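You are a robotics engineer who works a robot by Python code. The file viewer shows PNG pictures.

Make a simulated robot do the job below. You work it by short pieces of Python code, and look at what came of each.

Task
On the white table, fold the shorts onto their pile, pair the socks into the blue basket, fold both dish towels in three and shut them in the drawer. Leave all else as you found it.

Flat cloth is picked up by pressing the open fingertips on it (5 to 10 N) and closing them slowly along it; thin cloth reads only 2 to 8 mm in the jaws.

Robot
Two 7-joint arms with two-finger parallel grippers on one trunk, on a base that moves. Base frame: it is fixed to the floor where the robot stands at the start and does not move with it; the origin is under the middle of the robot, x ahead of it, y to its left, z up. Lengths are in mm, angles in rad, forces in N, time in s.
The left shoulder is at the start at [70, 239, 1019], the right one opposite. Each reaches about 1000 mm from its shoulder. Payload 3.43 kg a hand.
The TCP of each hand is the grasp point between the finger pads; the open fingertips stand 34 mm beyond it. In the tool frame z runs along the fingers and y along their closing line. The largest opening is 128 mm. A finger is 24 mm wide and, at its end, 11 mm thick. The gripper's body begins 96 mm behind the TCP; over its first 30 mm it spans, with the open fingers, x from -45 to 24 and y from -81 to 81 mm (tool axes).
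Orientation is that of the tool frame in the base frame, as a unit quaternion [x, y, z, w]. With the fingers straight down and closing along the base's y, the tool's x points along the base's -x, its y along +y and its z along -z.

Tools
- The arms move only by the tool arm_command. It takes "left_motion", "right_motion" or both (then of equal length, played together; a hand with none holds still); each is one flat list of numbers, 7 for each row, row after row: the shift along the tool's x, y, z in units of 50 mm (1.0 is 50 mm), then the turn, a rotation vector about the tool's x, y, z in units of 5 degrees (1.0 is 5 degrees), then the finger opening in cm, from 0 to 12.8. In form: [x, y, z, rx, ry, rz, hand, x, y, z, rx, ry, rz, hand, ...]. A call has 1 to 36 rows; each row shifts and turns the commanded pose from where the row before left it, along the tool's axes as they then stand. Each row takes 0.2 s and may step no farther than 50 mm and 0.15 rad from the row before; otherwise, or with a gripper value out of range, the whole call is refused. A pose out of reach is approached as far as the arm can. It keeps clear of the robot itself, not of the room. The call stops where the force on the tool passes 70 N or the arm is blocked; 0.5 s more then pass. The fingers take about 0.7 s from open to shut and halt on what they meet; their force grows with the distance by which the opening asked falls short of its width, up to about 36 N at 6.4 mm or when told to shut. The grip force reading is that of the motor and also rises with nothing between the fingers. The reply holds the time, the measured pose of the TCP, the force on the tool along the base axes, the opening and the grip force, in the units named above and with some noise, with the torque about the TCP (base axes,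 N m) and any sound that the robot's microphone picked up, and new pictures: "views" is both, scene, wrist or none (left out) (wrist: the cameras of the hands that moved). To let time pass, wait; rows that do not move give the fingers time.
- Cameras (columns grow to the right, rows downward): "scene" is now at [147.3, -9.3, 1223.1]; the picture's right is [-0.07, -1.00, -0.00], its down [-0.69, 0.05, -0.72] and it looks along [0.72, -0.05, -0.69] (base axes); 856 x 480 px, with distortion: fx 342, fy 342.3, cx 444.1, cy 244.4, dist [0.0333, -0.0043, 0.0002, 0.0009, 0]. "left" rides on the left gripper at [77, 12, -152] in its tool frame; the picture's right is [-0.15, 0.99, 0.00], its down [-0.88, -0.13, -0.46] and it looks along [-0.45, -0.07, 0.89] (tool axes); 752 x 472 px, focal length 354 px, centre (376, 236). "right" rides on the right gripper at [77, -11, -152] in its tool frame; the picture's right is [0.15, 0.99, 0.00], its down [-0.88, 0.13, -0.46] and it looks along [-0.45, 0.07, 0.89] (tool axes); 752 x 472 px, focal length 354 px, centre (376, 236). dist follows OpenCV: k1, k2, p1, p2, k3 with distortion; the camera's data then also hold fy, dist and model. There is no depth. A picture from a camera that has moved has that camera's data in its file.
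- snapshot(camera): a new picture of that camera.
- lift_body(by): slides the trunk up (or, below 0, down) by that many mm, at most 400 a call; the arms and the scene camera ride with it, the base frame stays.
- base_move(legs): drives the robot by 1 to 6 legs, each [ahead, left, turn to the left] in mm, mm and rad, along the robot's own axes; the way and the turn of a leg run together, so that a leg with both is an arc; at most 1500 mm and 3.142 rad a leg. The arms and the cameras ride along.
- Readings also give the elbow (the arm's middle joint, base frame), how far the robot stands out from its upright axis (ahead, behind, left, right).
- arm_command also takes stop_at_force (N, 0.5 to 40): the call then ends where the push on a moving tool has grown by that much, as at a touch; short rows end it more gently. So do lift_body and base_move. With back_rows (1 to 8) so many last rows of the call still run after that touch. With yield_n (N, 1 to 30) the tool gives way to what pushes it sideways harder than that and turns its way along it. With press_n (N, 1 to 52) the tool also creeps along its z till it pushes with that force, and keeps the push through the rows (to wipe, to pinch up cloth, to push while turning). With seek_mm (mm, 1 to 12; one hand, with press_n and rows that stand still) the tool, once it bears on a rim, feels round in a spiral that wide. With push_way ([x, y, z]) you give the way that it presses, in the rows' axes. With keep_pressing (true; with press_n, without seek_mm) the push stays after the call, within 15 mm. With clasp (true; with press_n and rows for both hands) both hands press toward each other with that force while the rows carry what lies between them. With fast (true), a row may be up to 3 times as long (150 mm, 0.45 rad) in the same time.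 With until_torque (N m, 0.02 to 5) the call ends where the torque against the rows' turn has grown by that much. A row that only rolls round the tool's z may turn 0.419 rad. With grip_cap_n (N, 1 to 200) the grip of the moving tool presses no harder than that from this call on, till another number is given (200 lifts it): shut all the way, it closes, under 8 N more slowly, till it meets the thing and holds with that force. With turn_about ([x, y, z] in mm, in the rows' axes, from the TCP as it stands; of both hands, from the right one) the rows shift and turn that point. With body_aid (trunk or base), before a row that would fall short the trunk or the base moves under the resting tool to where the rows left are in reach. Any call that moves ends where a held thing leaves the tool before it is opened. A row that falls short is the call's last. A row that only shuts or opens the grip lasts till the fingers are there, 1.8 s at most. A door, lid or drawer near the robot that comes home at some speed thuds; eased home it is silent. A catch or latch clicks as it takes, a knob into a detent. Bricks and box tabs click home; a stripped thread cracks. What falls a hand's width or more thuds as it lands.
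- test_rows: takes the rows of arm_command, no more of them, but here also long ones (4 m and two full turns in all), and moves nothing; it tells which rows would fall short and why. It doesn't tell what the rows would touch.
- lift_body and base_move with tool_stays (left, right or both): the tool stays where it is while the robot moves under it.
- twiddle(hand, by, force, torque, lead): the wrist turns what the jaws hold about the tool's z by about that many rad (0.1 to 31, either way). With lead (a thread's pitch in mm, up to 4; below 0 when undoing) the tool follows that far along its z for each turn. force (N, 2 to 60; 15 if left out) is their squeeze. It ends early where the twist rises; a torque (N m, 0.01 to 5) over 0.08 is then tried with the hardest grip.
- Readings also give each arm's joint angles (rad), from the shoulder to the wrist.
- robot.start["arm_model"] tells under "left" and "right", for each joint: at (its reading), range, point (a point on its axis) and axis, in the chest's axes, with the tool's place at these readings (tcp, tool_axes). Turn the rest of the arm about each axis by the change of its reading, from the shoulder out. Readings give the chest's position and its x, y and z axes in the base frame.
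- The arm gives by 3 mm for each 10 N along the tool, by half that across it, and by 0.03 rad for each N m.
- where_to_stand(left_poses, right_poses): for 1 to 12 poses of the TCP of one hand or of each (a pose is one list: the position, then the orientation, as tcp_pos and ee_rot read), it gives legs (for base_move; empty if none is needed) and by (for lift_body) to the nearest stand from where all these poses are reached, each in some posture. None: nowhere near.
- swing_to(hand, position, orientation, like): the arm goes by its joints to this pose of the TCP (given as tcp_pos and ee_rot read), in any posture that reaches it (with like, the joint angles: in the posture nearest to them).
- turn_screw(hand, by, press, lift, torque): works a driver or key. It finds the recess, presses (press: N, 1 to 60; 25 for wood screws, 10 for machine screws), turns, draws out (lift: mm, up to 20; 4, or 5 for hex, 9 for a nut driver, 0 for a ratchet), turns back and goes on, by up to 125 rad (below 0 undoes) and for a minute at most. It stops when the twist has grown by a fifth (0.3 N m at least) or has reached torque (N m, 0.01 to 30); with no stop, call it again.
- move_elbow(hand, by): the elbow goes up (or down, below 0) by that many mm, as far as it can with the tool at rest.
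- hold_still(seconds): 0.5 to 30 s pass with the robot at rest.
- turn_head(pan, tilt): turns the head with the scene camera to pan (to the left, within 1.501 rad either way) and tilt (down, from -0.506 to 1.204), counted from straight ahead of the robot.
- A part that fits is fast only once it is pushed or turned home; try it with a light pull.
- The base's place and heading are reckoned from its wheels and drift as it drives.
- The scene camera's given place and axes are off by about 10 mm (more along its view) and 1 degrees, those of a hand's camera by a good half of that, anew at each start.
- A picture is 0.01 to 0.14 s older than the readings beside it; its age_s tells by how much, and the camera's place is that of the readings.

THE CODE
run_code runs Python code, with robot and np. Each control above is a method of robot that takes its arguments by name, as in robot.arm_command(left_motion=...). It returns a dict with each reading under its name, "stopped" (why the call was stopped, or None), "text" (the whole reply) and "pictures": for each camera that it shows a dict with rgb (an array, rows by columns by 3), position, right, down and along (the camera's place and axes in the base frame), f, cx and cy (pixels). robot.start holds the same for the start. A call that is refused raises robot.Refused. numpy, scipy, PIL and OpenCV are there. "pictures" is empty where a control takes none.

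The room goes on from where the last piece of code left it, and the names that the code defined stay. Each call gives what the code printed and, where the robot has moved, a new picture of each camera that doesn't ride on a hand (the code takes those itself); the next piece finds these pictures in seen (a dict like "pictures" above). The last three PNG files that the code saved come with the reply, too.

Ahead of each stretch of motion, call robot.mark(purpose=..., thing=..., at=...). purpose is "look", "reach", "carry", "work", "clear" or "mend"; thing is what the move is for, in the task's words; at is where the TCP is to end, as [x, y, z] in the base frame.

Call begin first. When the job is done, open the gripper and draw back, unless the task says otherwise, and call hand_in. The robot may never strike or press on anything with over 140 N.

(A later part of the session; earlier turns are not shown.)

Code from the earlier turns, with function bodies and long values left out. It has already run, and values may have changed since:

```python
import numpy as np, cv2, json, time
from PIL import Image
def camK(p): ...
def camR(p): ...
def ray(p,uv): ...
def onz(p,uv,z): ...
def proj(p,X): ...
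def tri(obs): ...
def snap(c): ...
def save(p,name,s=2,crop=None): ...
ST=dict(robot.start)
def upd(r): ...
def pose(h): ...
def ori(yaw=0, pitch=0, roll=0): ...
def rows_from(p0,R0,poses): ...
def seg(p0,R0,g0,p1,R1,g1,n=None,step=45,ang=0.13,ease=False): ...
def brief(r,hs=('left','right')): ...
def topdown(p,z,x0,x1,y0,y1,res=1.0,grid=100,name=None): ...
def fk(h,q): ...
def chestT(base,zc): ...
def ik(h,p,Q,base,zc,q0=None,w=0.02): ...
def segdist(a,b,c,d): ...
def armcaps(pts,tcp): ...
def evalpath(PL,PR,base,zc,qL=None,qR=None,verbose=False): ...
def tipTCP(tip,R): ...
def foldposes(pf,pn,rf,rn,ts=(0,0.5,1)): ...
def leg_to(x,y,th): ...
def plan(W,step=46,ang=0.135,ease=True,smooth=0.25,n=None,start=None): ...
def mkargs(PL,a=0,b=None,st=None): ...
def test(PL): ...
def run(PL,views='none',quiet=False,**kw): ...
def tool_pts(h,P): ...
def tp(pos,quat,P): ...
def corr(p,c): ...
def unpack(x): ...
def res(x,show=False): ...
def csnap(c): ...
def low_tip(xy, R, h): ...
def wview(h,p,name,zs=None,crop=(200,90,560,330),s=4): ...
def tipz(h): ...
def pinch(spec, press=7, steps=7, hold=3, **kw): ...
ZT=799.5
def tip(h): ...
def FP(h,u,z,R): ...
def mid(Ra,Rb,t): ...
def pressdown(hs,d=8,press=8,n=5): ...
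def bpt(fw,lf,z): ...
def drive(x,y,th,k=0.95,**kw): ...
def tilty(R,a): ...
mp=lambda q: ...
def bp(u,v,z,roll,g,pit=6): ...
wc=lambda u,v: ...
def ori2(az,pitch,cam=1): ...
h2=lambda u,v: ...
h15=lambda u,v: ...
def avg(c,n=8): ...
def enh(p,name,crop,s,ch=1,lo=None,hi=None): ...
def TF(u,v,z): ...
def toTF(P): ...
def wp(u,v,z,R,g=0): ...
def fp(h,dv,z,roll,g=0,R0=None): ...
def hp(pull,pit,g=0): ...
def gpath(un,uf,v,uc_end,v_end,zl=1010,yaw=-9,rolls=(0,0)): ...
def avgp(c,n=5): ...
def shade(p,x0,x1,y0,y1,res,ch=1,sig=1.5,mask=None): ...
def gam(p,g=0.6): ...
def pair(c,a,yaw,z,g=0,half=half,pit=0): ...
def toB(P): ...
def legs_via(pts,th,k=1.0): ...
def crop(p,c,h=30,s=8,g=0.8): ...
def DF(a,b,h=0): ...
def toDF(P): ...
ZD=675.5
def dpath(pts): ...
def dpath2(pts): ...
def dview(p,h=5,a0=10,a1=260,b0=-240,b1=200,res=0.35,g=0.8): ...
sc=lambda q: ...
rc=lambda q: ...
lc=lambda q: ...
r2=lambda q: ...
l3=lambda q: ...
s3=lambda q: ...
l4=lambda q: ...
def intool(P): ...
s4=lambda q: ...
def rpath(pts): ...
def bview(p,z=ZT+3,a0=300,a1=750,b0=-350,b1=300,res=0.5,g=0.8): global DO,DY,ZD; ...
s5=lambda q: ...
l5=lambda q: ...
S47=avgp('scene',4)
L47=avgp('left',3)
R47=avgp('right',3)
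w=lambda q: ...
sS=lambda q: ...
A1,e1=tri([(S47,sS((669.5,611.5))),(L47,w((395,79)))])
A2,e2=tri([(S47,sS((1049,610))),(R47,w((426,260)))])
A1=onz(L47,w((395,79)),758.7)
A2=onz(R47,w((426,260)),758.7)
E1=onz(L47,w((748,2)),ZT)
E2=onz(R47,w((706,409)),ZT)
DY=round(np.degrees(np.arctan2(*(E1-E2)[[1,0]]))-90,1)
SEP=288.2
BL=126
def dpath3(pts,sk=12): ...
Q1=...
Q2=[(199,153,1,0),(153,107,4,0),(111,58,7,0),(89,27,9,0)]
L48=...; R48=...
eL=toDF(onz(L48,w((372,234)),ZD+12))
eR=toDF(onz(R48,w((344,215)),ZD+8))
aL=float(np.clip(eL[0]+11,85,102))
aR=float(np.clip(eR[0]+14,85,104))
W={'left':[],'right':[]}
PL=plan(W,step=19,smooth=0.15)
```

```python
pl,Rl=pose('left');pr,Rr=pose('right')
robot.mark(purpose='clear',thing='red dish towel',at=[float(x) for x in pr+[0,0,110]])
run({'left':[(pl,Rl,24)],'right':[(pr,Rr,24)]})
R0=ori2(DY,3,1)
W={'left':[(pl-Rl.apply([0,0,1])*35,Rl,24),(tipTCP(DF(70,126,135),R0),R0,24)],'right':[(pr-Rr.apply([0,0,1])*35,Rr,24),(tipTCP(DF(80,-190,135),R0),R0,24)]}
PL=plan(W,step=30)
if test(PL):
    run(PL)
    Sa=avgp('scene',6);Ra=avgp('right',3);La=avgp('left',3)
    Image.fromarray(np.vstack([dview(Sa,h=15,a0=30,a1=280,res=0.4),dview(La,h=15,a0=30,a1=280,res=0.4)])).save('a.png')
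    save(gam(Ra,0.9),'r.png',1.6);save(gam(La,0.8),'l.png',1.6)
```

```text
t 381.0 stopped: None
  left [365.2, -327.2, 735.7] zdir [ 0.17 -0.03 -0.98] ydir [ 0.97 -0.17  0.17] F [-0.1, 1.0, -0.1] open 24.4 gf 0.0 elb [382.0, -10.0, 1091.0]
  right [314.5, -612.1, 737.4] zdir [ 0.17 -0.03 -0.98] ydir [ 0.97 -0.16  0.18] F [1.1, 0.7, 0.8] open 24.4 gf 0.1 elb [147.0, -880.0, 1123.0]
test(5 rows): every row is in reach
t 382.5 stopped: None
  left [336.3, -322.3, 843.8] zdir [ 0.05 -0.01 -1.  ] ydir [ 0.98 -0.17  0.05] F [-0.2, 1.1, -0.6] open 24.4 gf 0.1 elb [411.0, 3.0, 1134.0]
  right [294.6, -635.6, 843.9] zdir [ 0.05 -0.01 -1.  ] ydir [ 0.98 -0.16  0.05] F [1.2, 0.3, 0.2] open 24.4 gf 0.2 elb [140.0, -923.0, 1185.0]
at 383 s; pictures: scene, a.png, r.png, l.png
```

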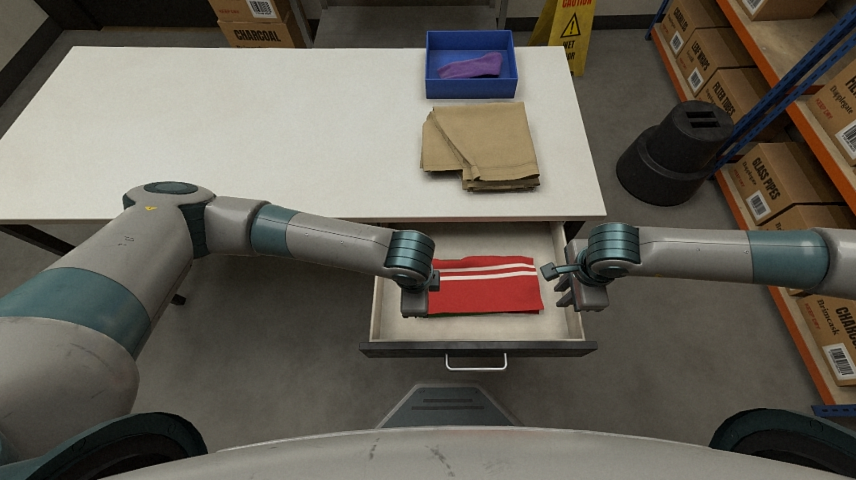

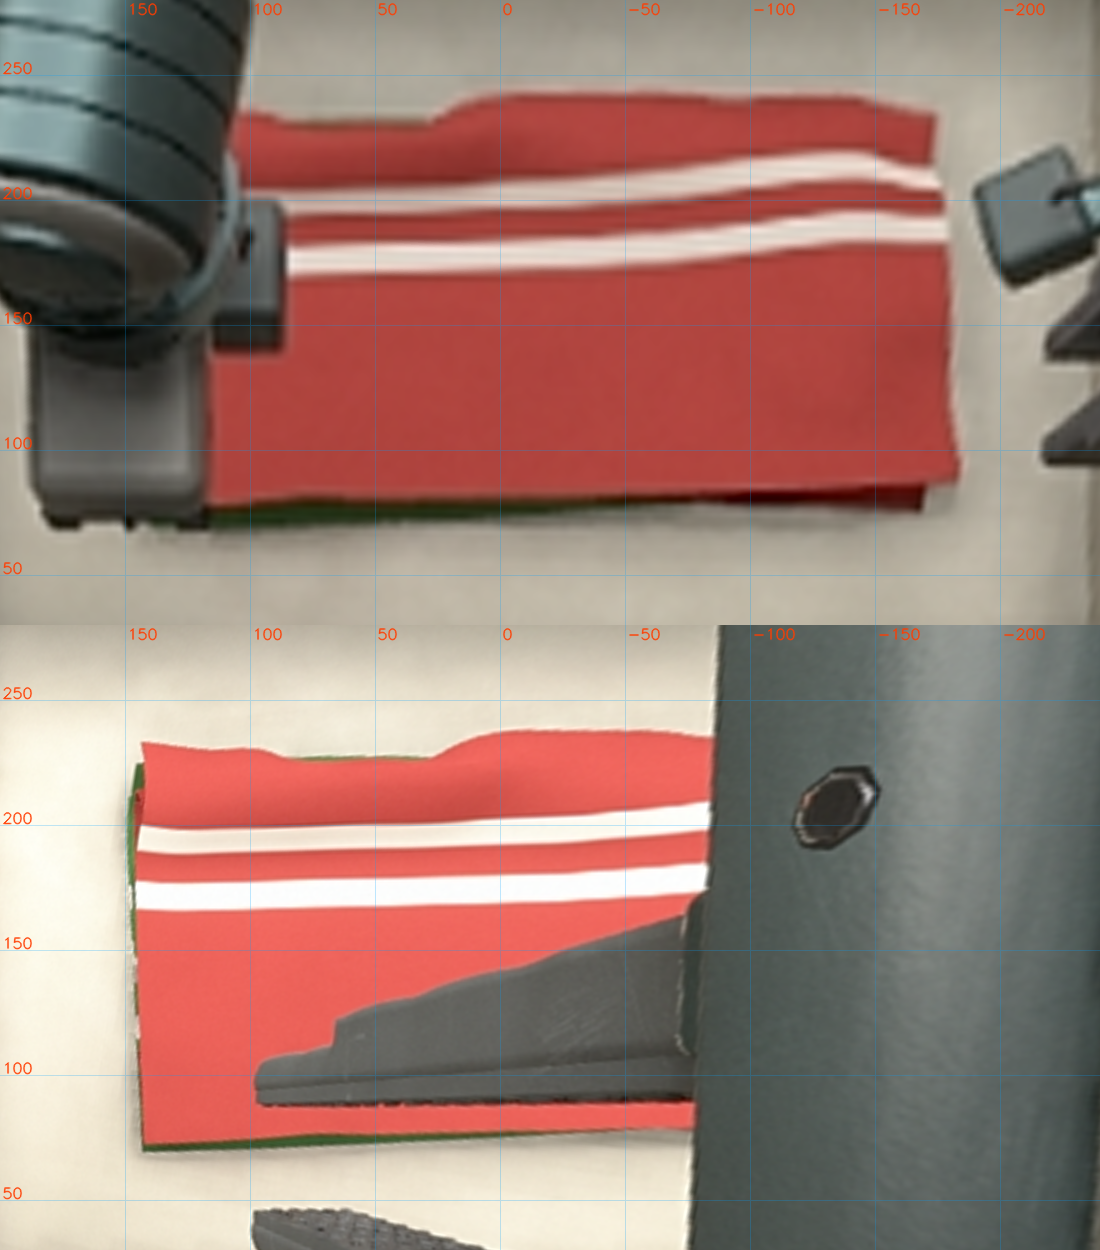

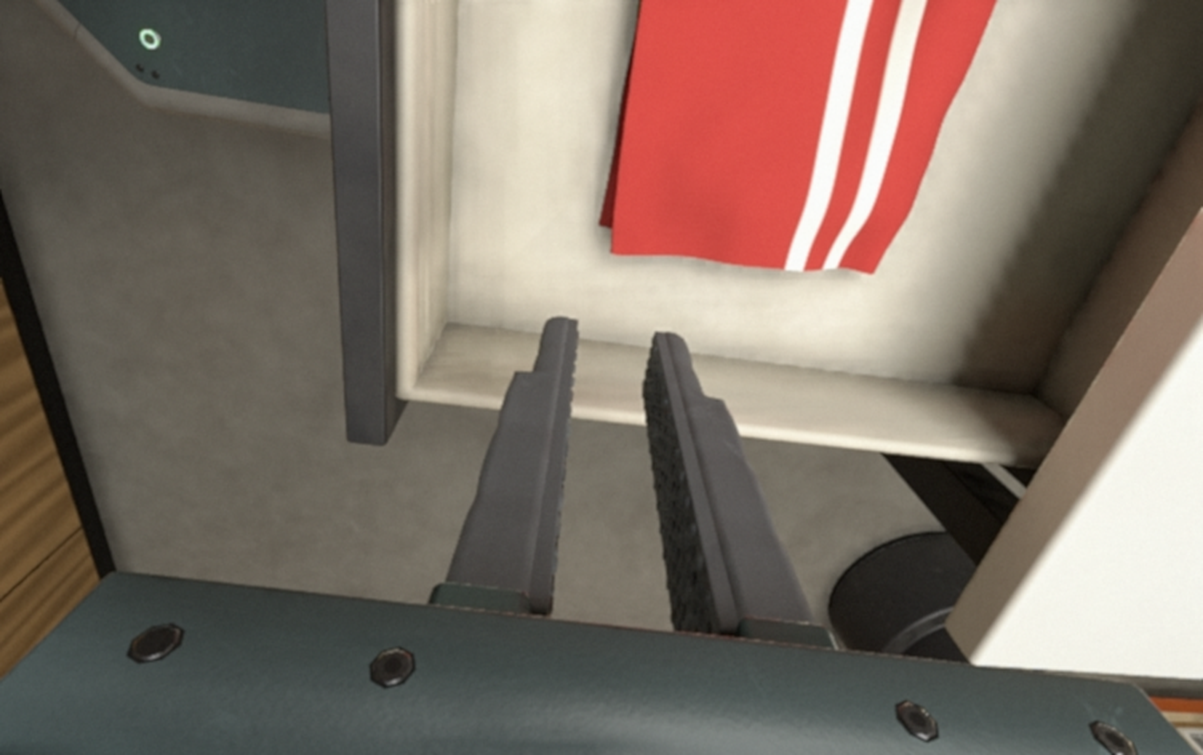

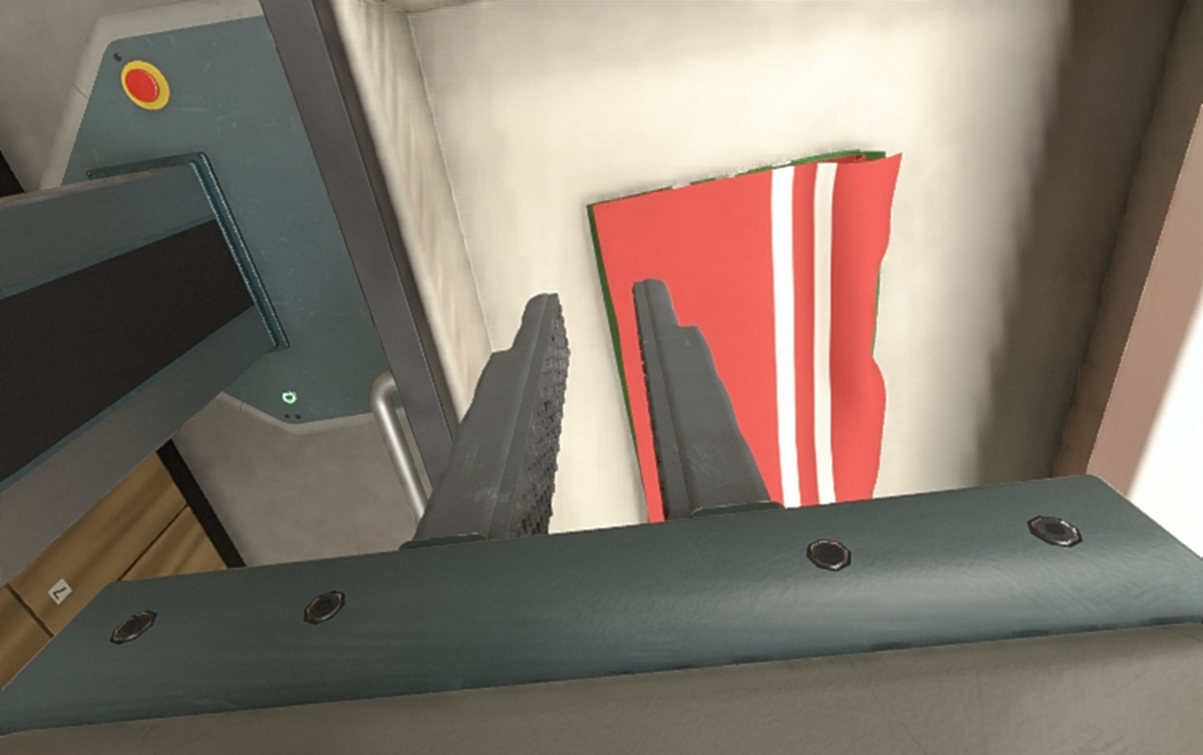

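```python
for z in (705,712,720):
    print(z,toDF(onz(Sa,np.array([(476,369.2),(452,368.5),(501,368.5)]),z)).round(),toDF(onz(La,w([(385,420),(412,495)]),z)).round())
print('panel',toDF(onz(Sa,np.array([(362,350.5),(597,350)]),769)).round())
AB=-61
Rv=ori2(DY,-4,1);Rv2=ori2(DY,14,1)
BH=18
Wl=[(tipTCP(DF(-30,75,140),ori2(DY,-2,1)),ori2(DY,-2,1),8),(tipTCP(DF(AB-27,BH+8,112),Rv),Rv,0),(tipTCP(DF(AB-27,BH,22),Rv),Rv,0)]
Rr=ori2(DY,0,1)
Wr=[(tipTCP(DF(88,-225,175),Rr),Rr,28),(tipTCP(DF(92,-255,205),Rr),Rr,30),(tipTCP(DF(95,-275,225),Rr),Rr,30)]
PL=plan({'left':Wl,'right':Wr},step=38,smooth=0.15)
print(evalpath([(a,b) for a,b,c in PL['left']],[(a,b) for a,b,c in PL['right']],ST['robot x, y, heading'],1368))
test(PL)
PLt=plan({'left':Wl+[(tipTCP(DF(AB-16+338,BH,22),Rv2),Rv2,0)]},step=38,smooth=0.15);test(PLt)
print([toDF(a+b.apply([0,0,34])).round() for a,b,c in PL['left']])
```

```text
705 [[-60.   0.  30.]
 [-58.  57.  30.]
 [-59. -58.  30.]] [[-66.  44.  30.]
 [-67. -12.  30.]]
712 [[-61.   1.  36.]
 [-59.  57.  36.]
 [-60. -57.  36.]] [[-62.  47.  36.]
 [-64.  -7.  36.]]
720 [[-62.   2.  44.]
 [-60.  57.  44.]
 [-61. -56.  44.]] [[-59.  52.  44.]
 [-60.  -1.  44.]]
panel [[ -27.  258.   94.]
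 [ -30. -264.   94.]]
(np.float64(0.0), 314)
test(9 rows): every row is in reach
test(18 rows): every row is in reach
[array([ 51., 117., 135.]), array([ 20., 101., 137.]), array([-12.,  84., 139.]), array([-41.,  66., 134.]), array([-66.,  44., 123.]), array([-85.,  28., 104.]), array([-88.,  22.,  72.]), array([-88.,  19.,  38.]), array([-88.,  18.,  22.])]
at 383 s; pictures: scene
```

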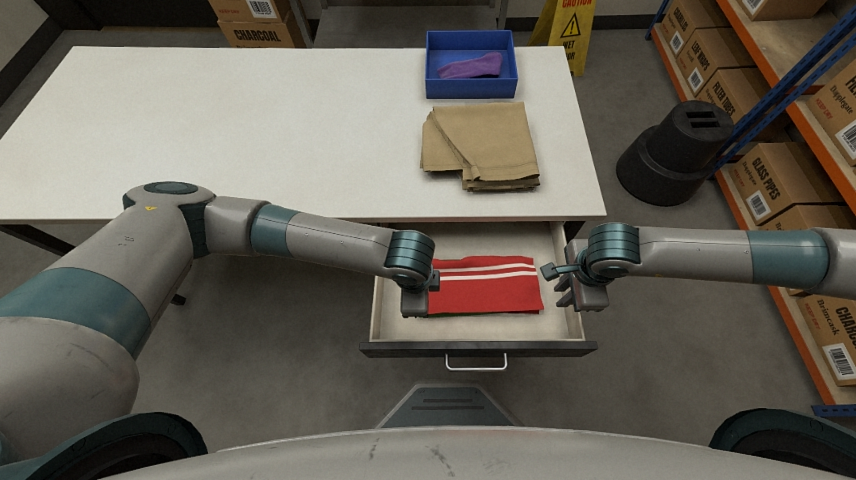

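```python
robot.mark(purpose='reach',thing='drawer handle',at=[float(x) for x in PL['left'][-1][0]])
r=run(PL)
if not r['stopped']:
    print(toDF(tip('left')).round(1))
    Rm=ori2(DY,11,1)
    PLp=plan({'left':[(tipTCP(DF(AB-4,BH,22),Rv),Rv,0),(tipTCP(DF(AB-14+296,BH,22),Rm),Rm,0)]},step=24,smooth=0.0)
    if test(PLp):
        robot.mark(purpose='work',thing='drawer',at=[float(x) for x in tipTCP(DF(AB-14+338,BH,22),Rm)])
        r=run(PLp);print(toDF(tip('left')).round(1))
        La=csnap('left');save(gam(La,0.8),'l.png',1.6)
```

```text
t 385.3 stopped: None
  left [168.4, -404.3, 730.9] zdir [-0.07  0.02 -1.  ] ydir [ 0.98 -0.16 -0.07] F [0.2, 0.5, 0.0] open 0.0 gf 27.9 elb [330.1, -108.0, 1031.0]
  right [297.8, -722.7, 934.7] zdir [-0. -0. -1.] ydir [ 0.99 -0.17  0.  ] F [1.3, 0.5, -0.2] open 30.3 gf 0.0 elb [90.0, -971.0, 1270.0]
[-87.3  17.9  21.5]
test(14 rows): every row is in reach
t 388.7 stopped: None
  left [457.7, -454.1, 728.4] zdir [ 0.17 -0.04 -0.98] ydir [ 0.97 -0.16  0.17] F [-11.6, 0.1, -9.4] open 0.0 gf 27.7 elb [400.0, -136.0, 1103.0]
[214.5  16.2  19.4]
at 389 s; pictures: scene, l.png
```

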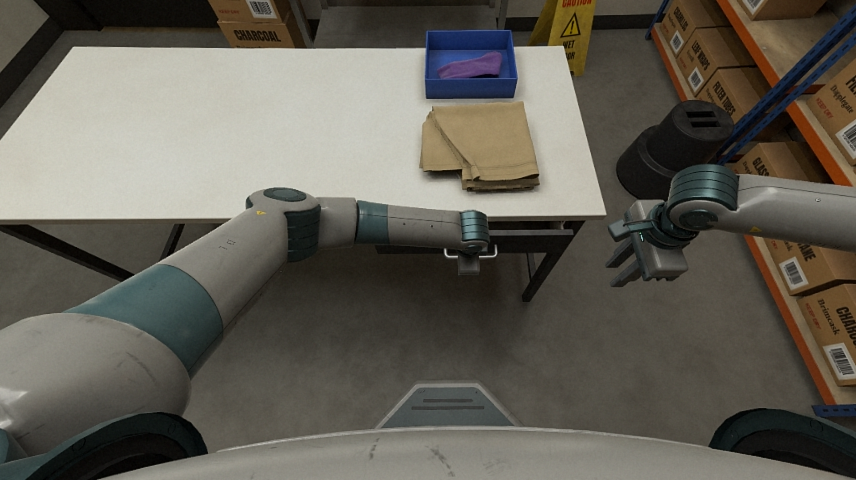

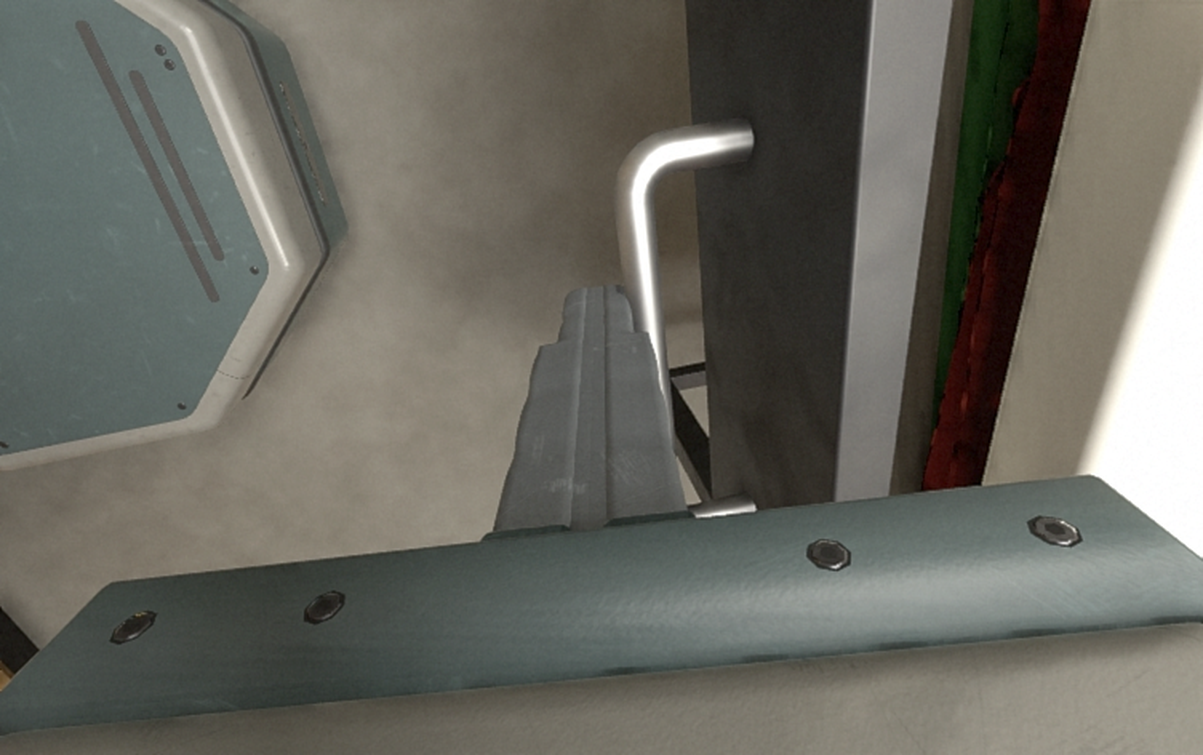

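```python
Rm=ori2(DY,11,1)
st={'left':(tipTCP(DF(AB-14+296,BH,22),Rm),Rm,0)}
PLp=plan({'left':[(tipTCP(DF(AB-14+354,BH,21),Rm),Rm,0)]},step=6,smooth=0.0,ease=False)
if test(PLp):
    r=run(PLp,stop_at_force=13);print(toDF(tip('left')).round(1));print(r['text'])
    La=csnap('left');save(gam(La,0.8),'l.png',1.6)
```

```text
test(11 rows): every row is in reach
t 391.8 stopped: stopped in row 11 (left hand): the force on the tool changed by as much as was asked; the commanded pose now lies on the row's line, as far along as the tool got
  left [507.1, -462.6, 728.5] zdir [ 0.16 -0.03 -0.99] ydir [ 0.97 -0.16  0.16] F [-3.9, 1.3, 0.8] open 0.0 gf 27.7 elb [405.0, -155.0, 1113.0]
   ['heard: thud', "stopped in row 11 (left hand): the force on the tool changed by as much as was asked; the commanded pose now lies on the row's line, as far along as the tool got"]
[264.3  16.   19.5]
t: 391.8
left_tcp_pos: [507.1, -462.6, 728.5]
left_ee_rot: [0.76, 0.645, 0.051, 0.064]
left_wrist_force: [-3.9, 1.3, 0.8]
left_wrist_torque: [-0.22, 0.14, 0.01]
left_opening: 0.0
left_grip_force: 27.7
left_joint angles: [0.949, 0.065, -1.766, 1.185, 0.86, -1.114, -0.197]
left_elbow: [405.0, -155.0, 1113.0]
right_tcp_pos: [299.6, -721.5, 934.5]
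right_ee_rot: [0.765, 0.644, -0.001, 0.0]
right_wrist_force: [0.7, 0.4, 0.1]
right_wrist_torque: [-0.06, 0.11, 0.0]
right_opening: 30.3
right_grip_force: 0.1
right_joint angles: [1.047, 1.166, -1.583, 2.251, -2.056, 1.328, -0.419]
right_elbow: [92.0, -971.1, 1269.0]
left joints allow a turn about the tool's z of: [2.967, -3.84]
trunk travel left (down, up): [-848.0, 92.0]
robot x, y, heading: [-44.6, -317.8, -0.164]
stands out: [620.0, 300.0, 310.0, 690.0]
chest position: [-39.0, -321.8, 1368.2]
chest axes: [[0.9862, -0.1656, -0.0039], [0.1656, 0.9862, 0.0017], [0.0036, -0.0023, 1.0]]
head pan, tilt: [0.002, 1.098]
heard: thud
stopped in row 11 (left hand): the force on the tool changed by as much as was asked; the commanded pose now lies on the row's line, as far along as the tool got
at 392 s; pictures: scene, l.png
```

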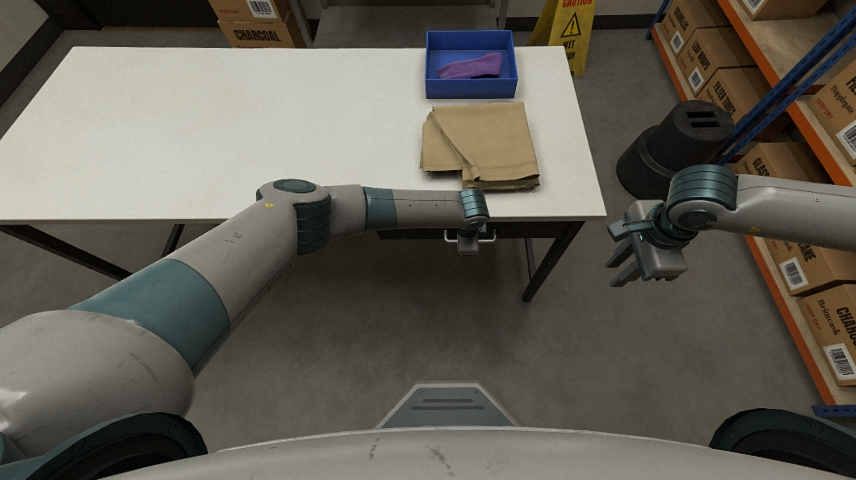

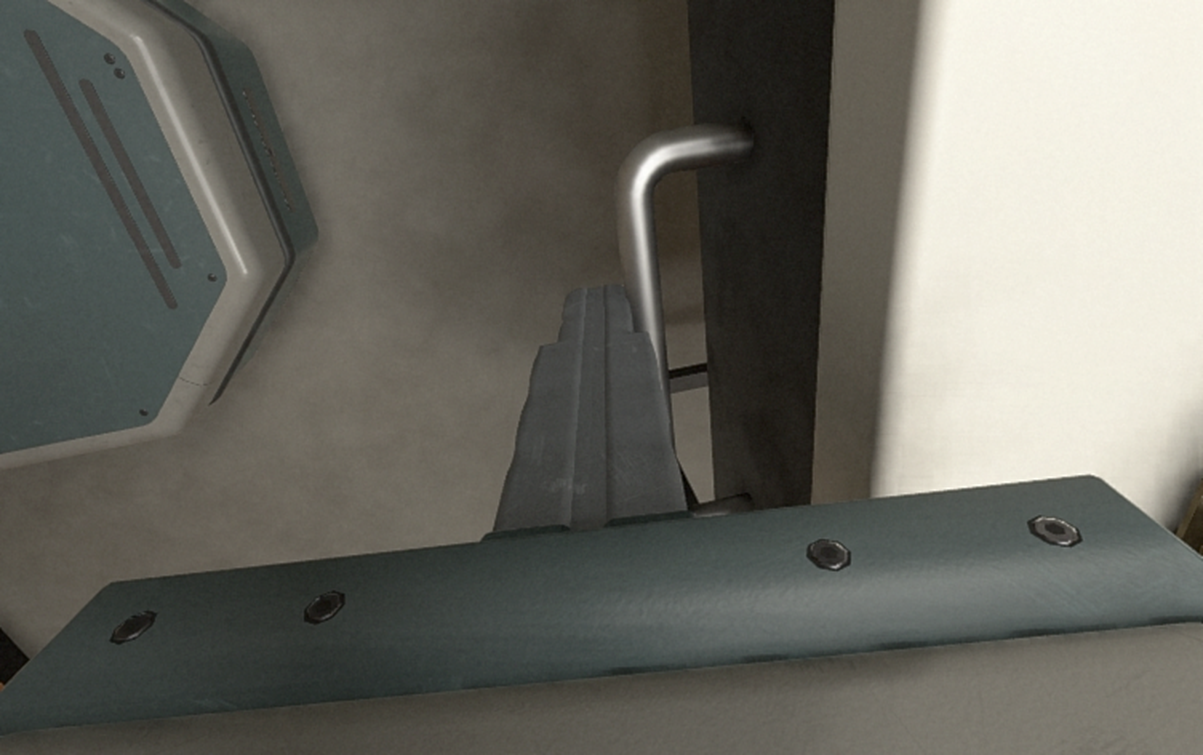

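```python
R0=ori2(DY,0,1)
PL=plan({'left':[(tipTCP(DF(215,22,26),Rm),Rm,0),(tipTCP(DF(130,130,130),ori2(DY,3,1)),ori2(DY,3,1),35),(tipTCP(DF(95,300,225),R0),R0,60)]},step=42)
if test(PL):
    robot.mark(purpose='clear',thing='drawer',at=[float(x) for x in PL['left'][-1][0]])
    run(PL)
    Sa=avgp('scene',8)
    save(gam(Sa,0.85),'s.png',4,(350,20,630,270))
    La=avgp('left',2);Ra=avgp('right',2)
    save(gam(Ra,0.8),'r.png',1.6);save(gam(La,0.8),'l.png',1.6)
```

```text
test(11 rows): every row is in reach
t 395.3 stopped: None
  left [391.4, -155.0, 932.3] zdir [ 0.01  0.   -1.  ] ydir [ 0.99 -0.17  0.01] F [0.9, 0.9, -0.6] open 61.0 gf 0.1 elb [378.0, 175.0, 1249.0]
at 395 s; pictures: scene, s.png, r.png, l.png
```

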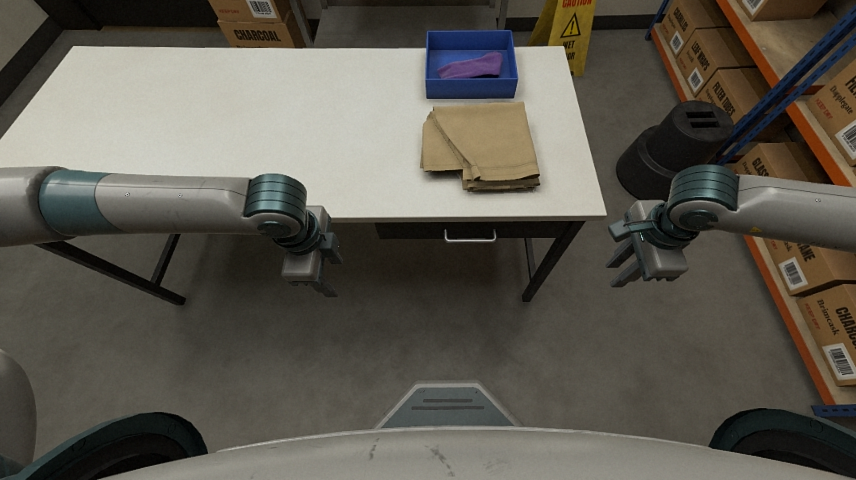

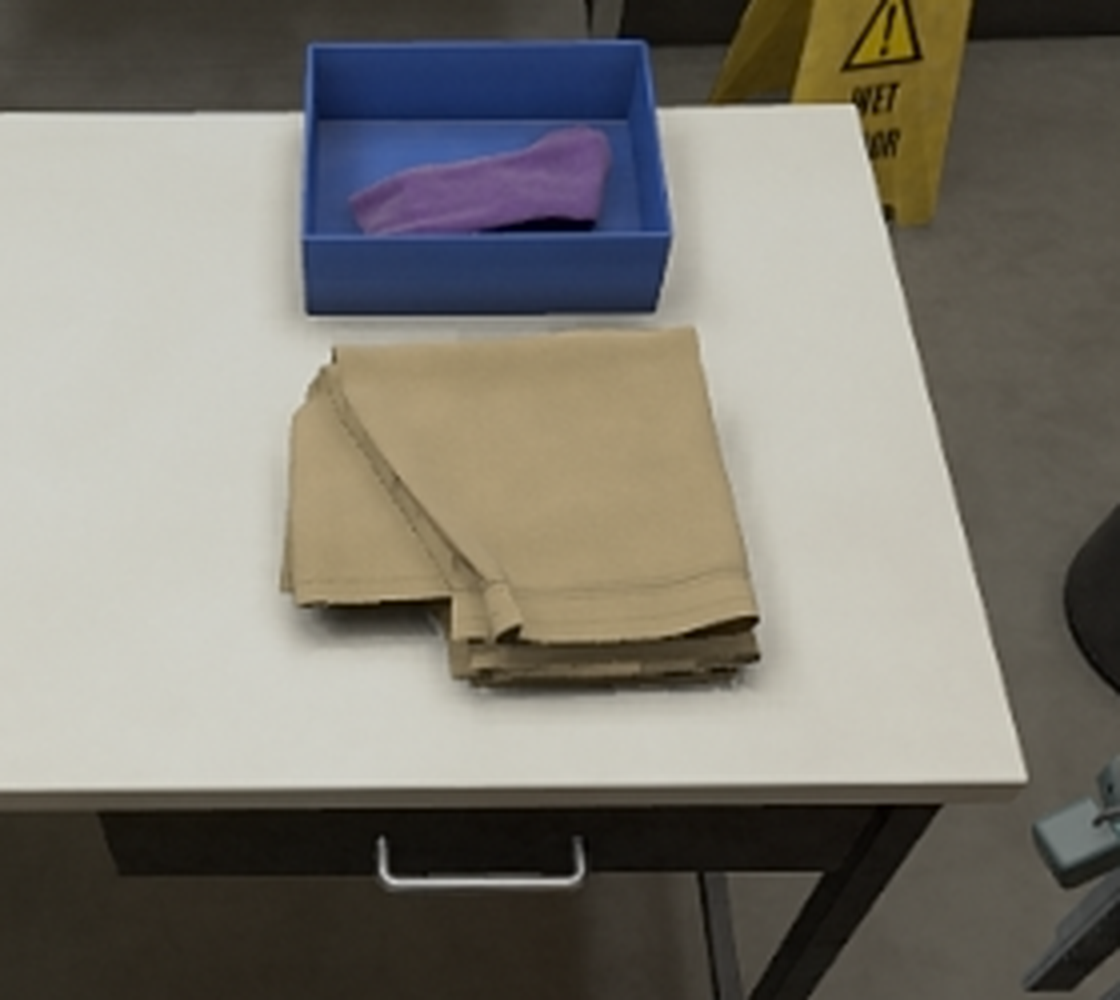

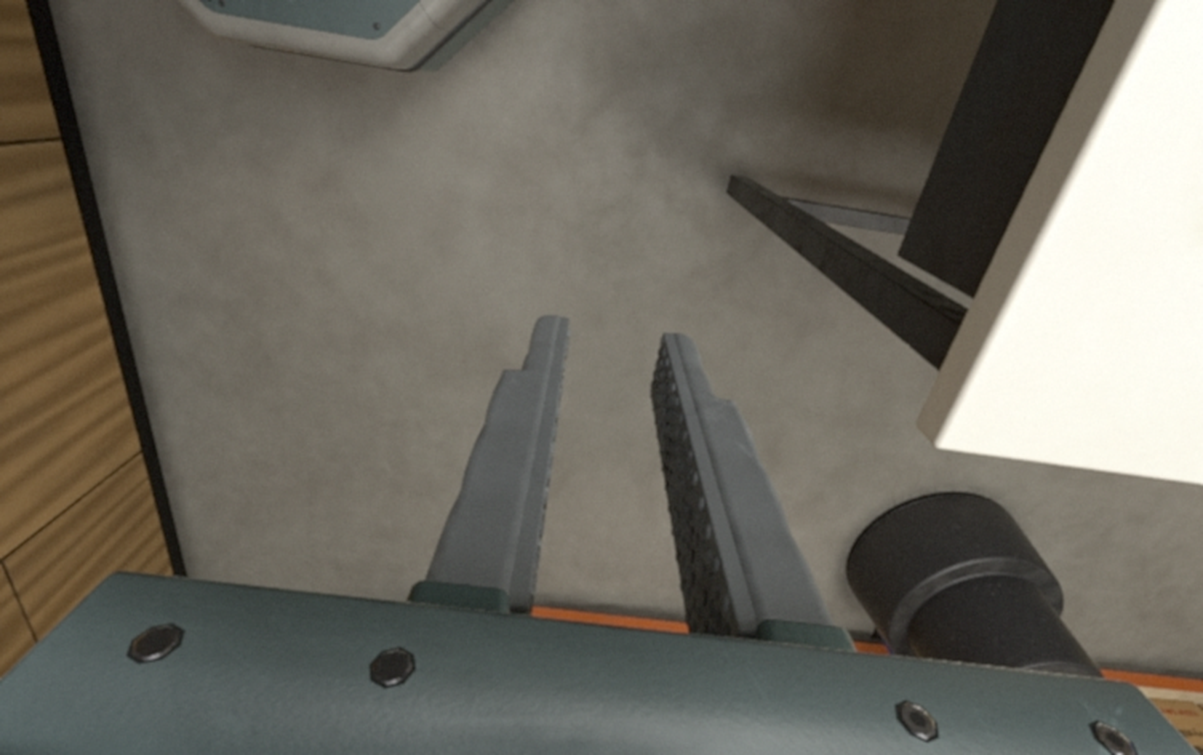

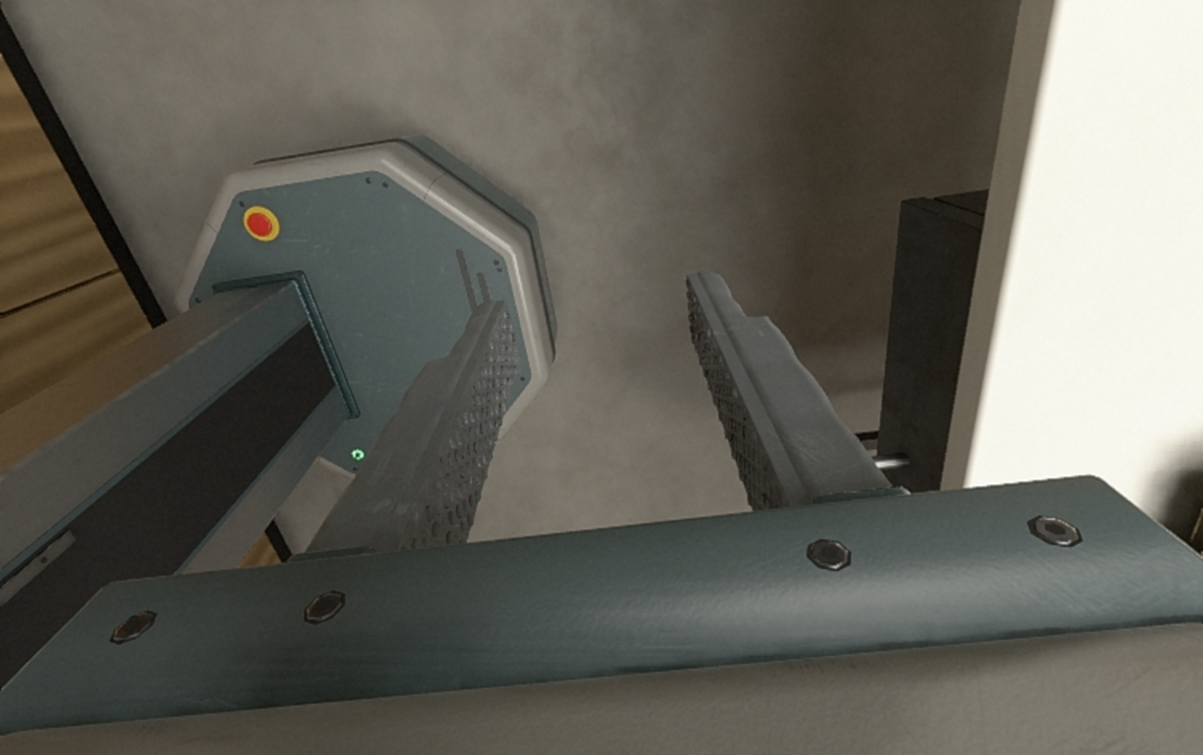

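```python
print(toDF(onz(Sa,np.array([481,884])/4+[350,20]-0.4,712)).round(1),'closed expected a =',-61+338)
save(gam(La,0.45),'l.png',8,(540,100,640,200))
```

```text
[278.7   0.3  36.5] closed expected a = 277
at 395 s; pictures: l.png
```

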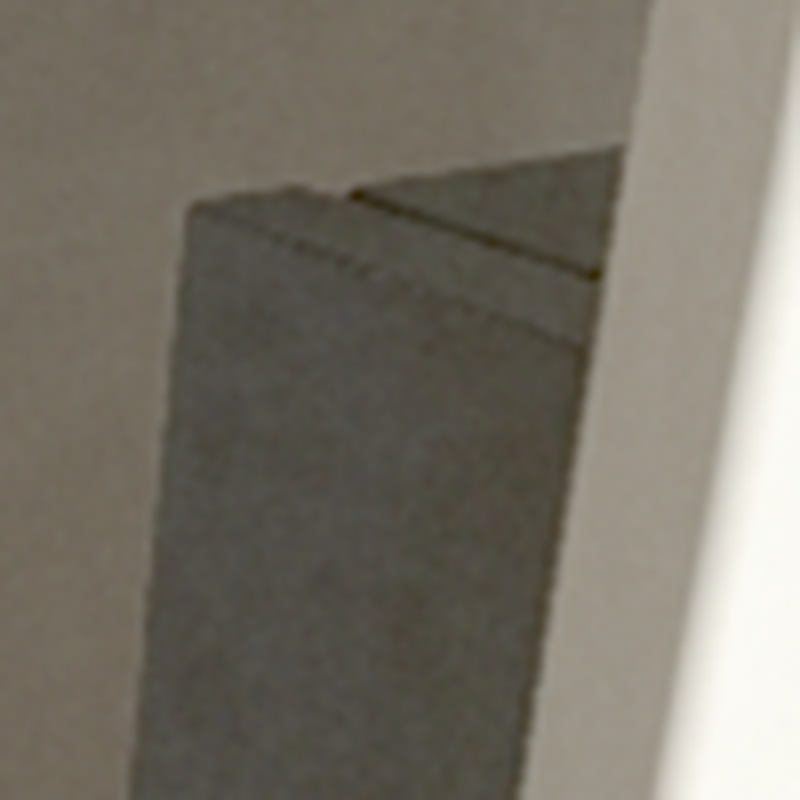

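Request:
hand_in()

```text
Handed in.
```

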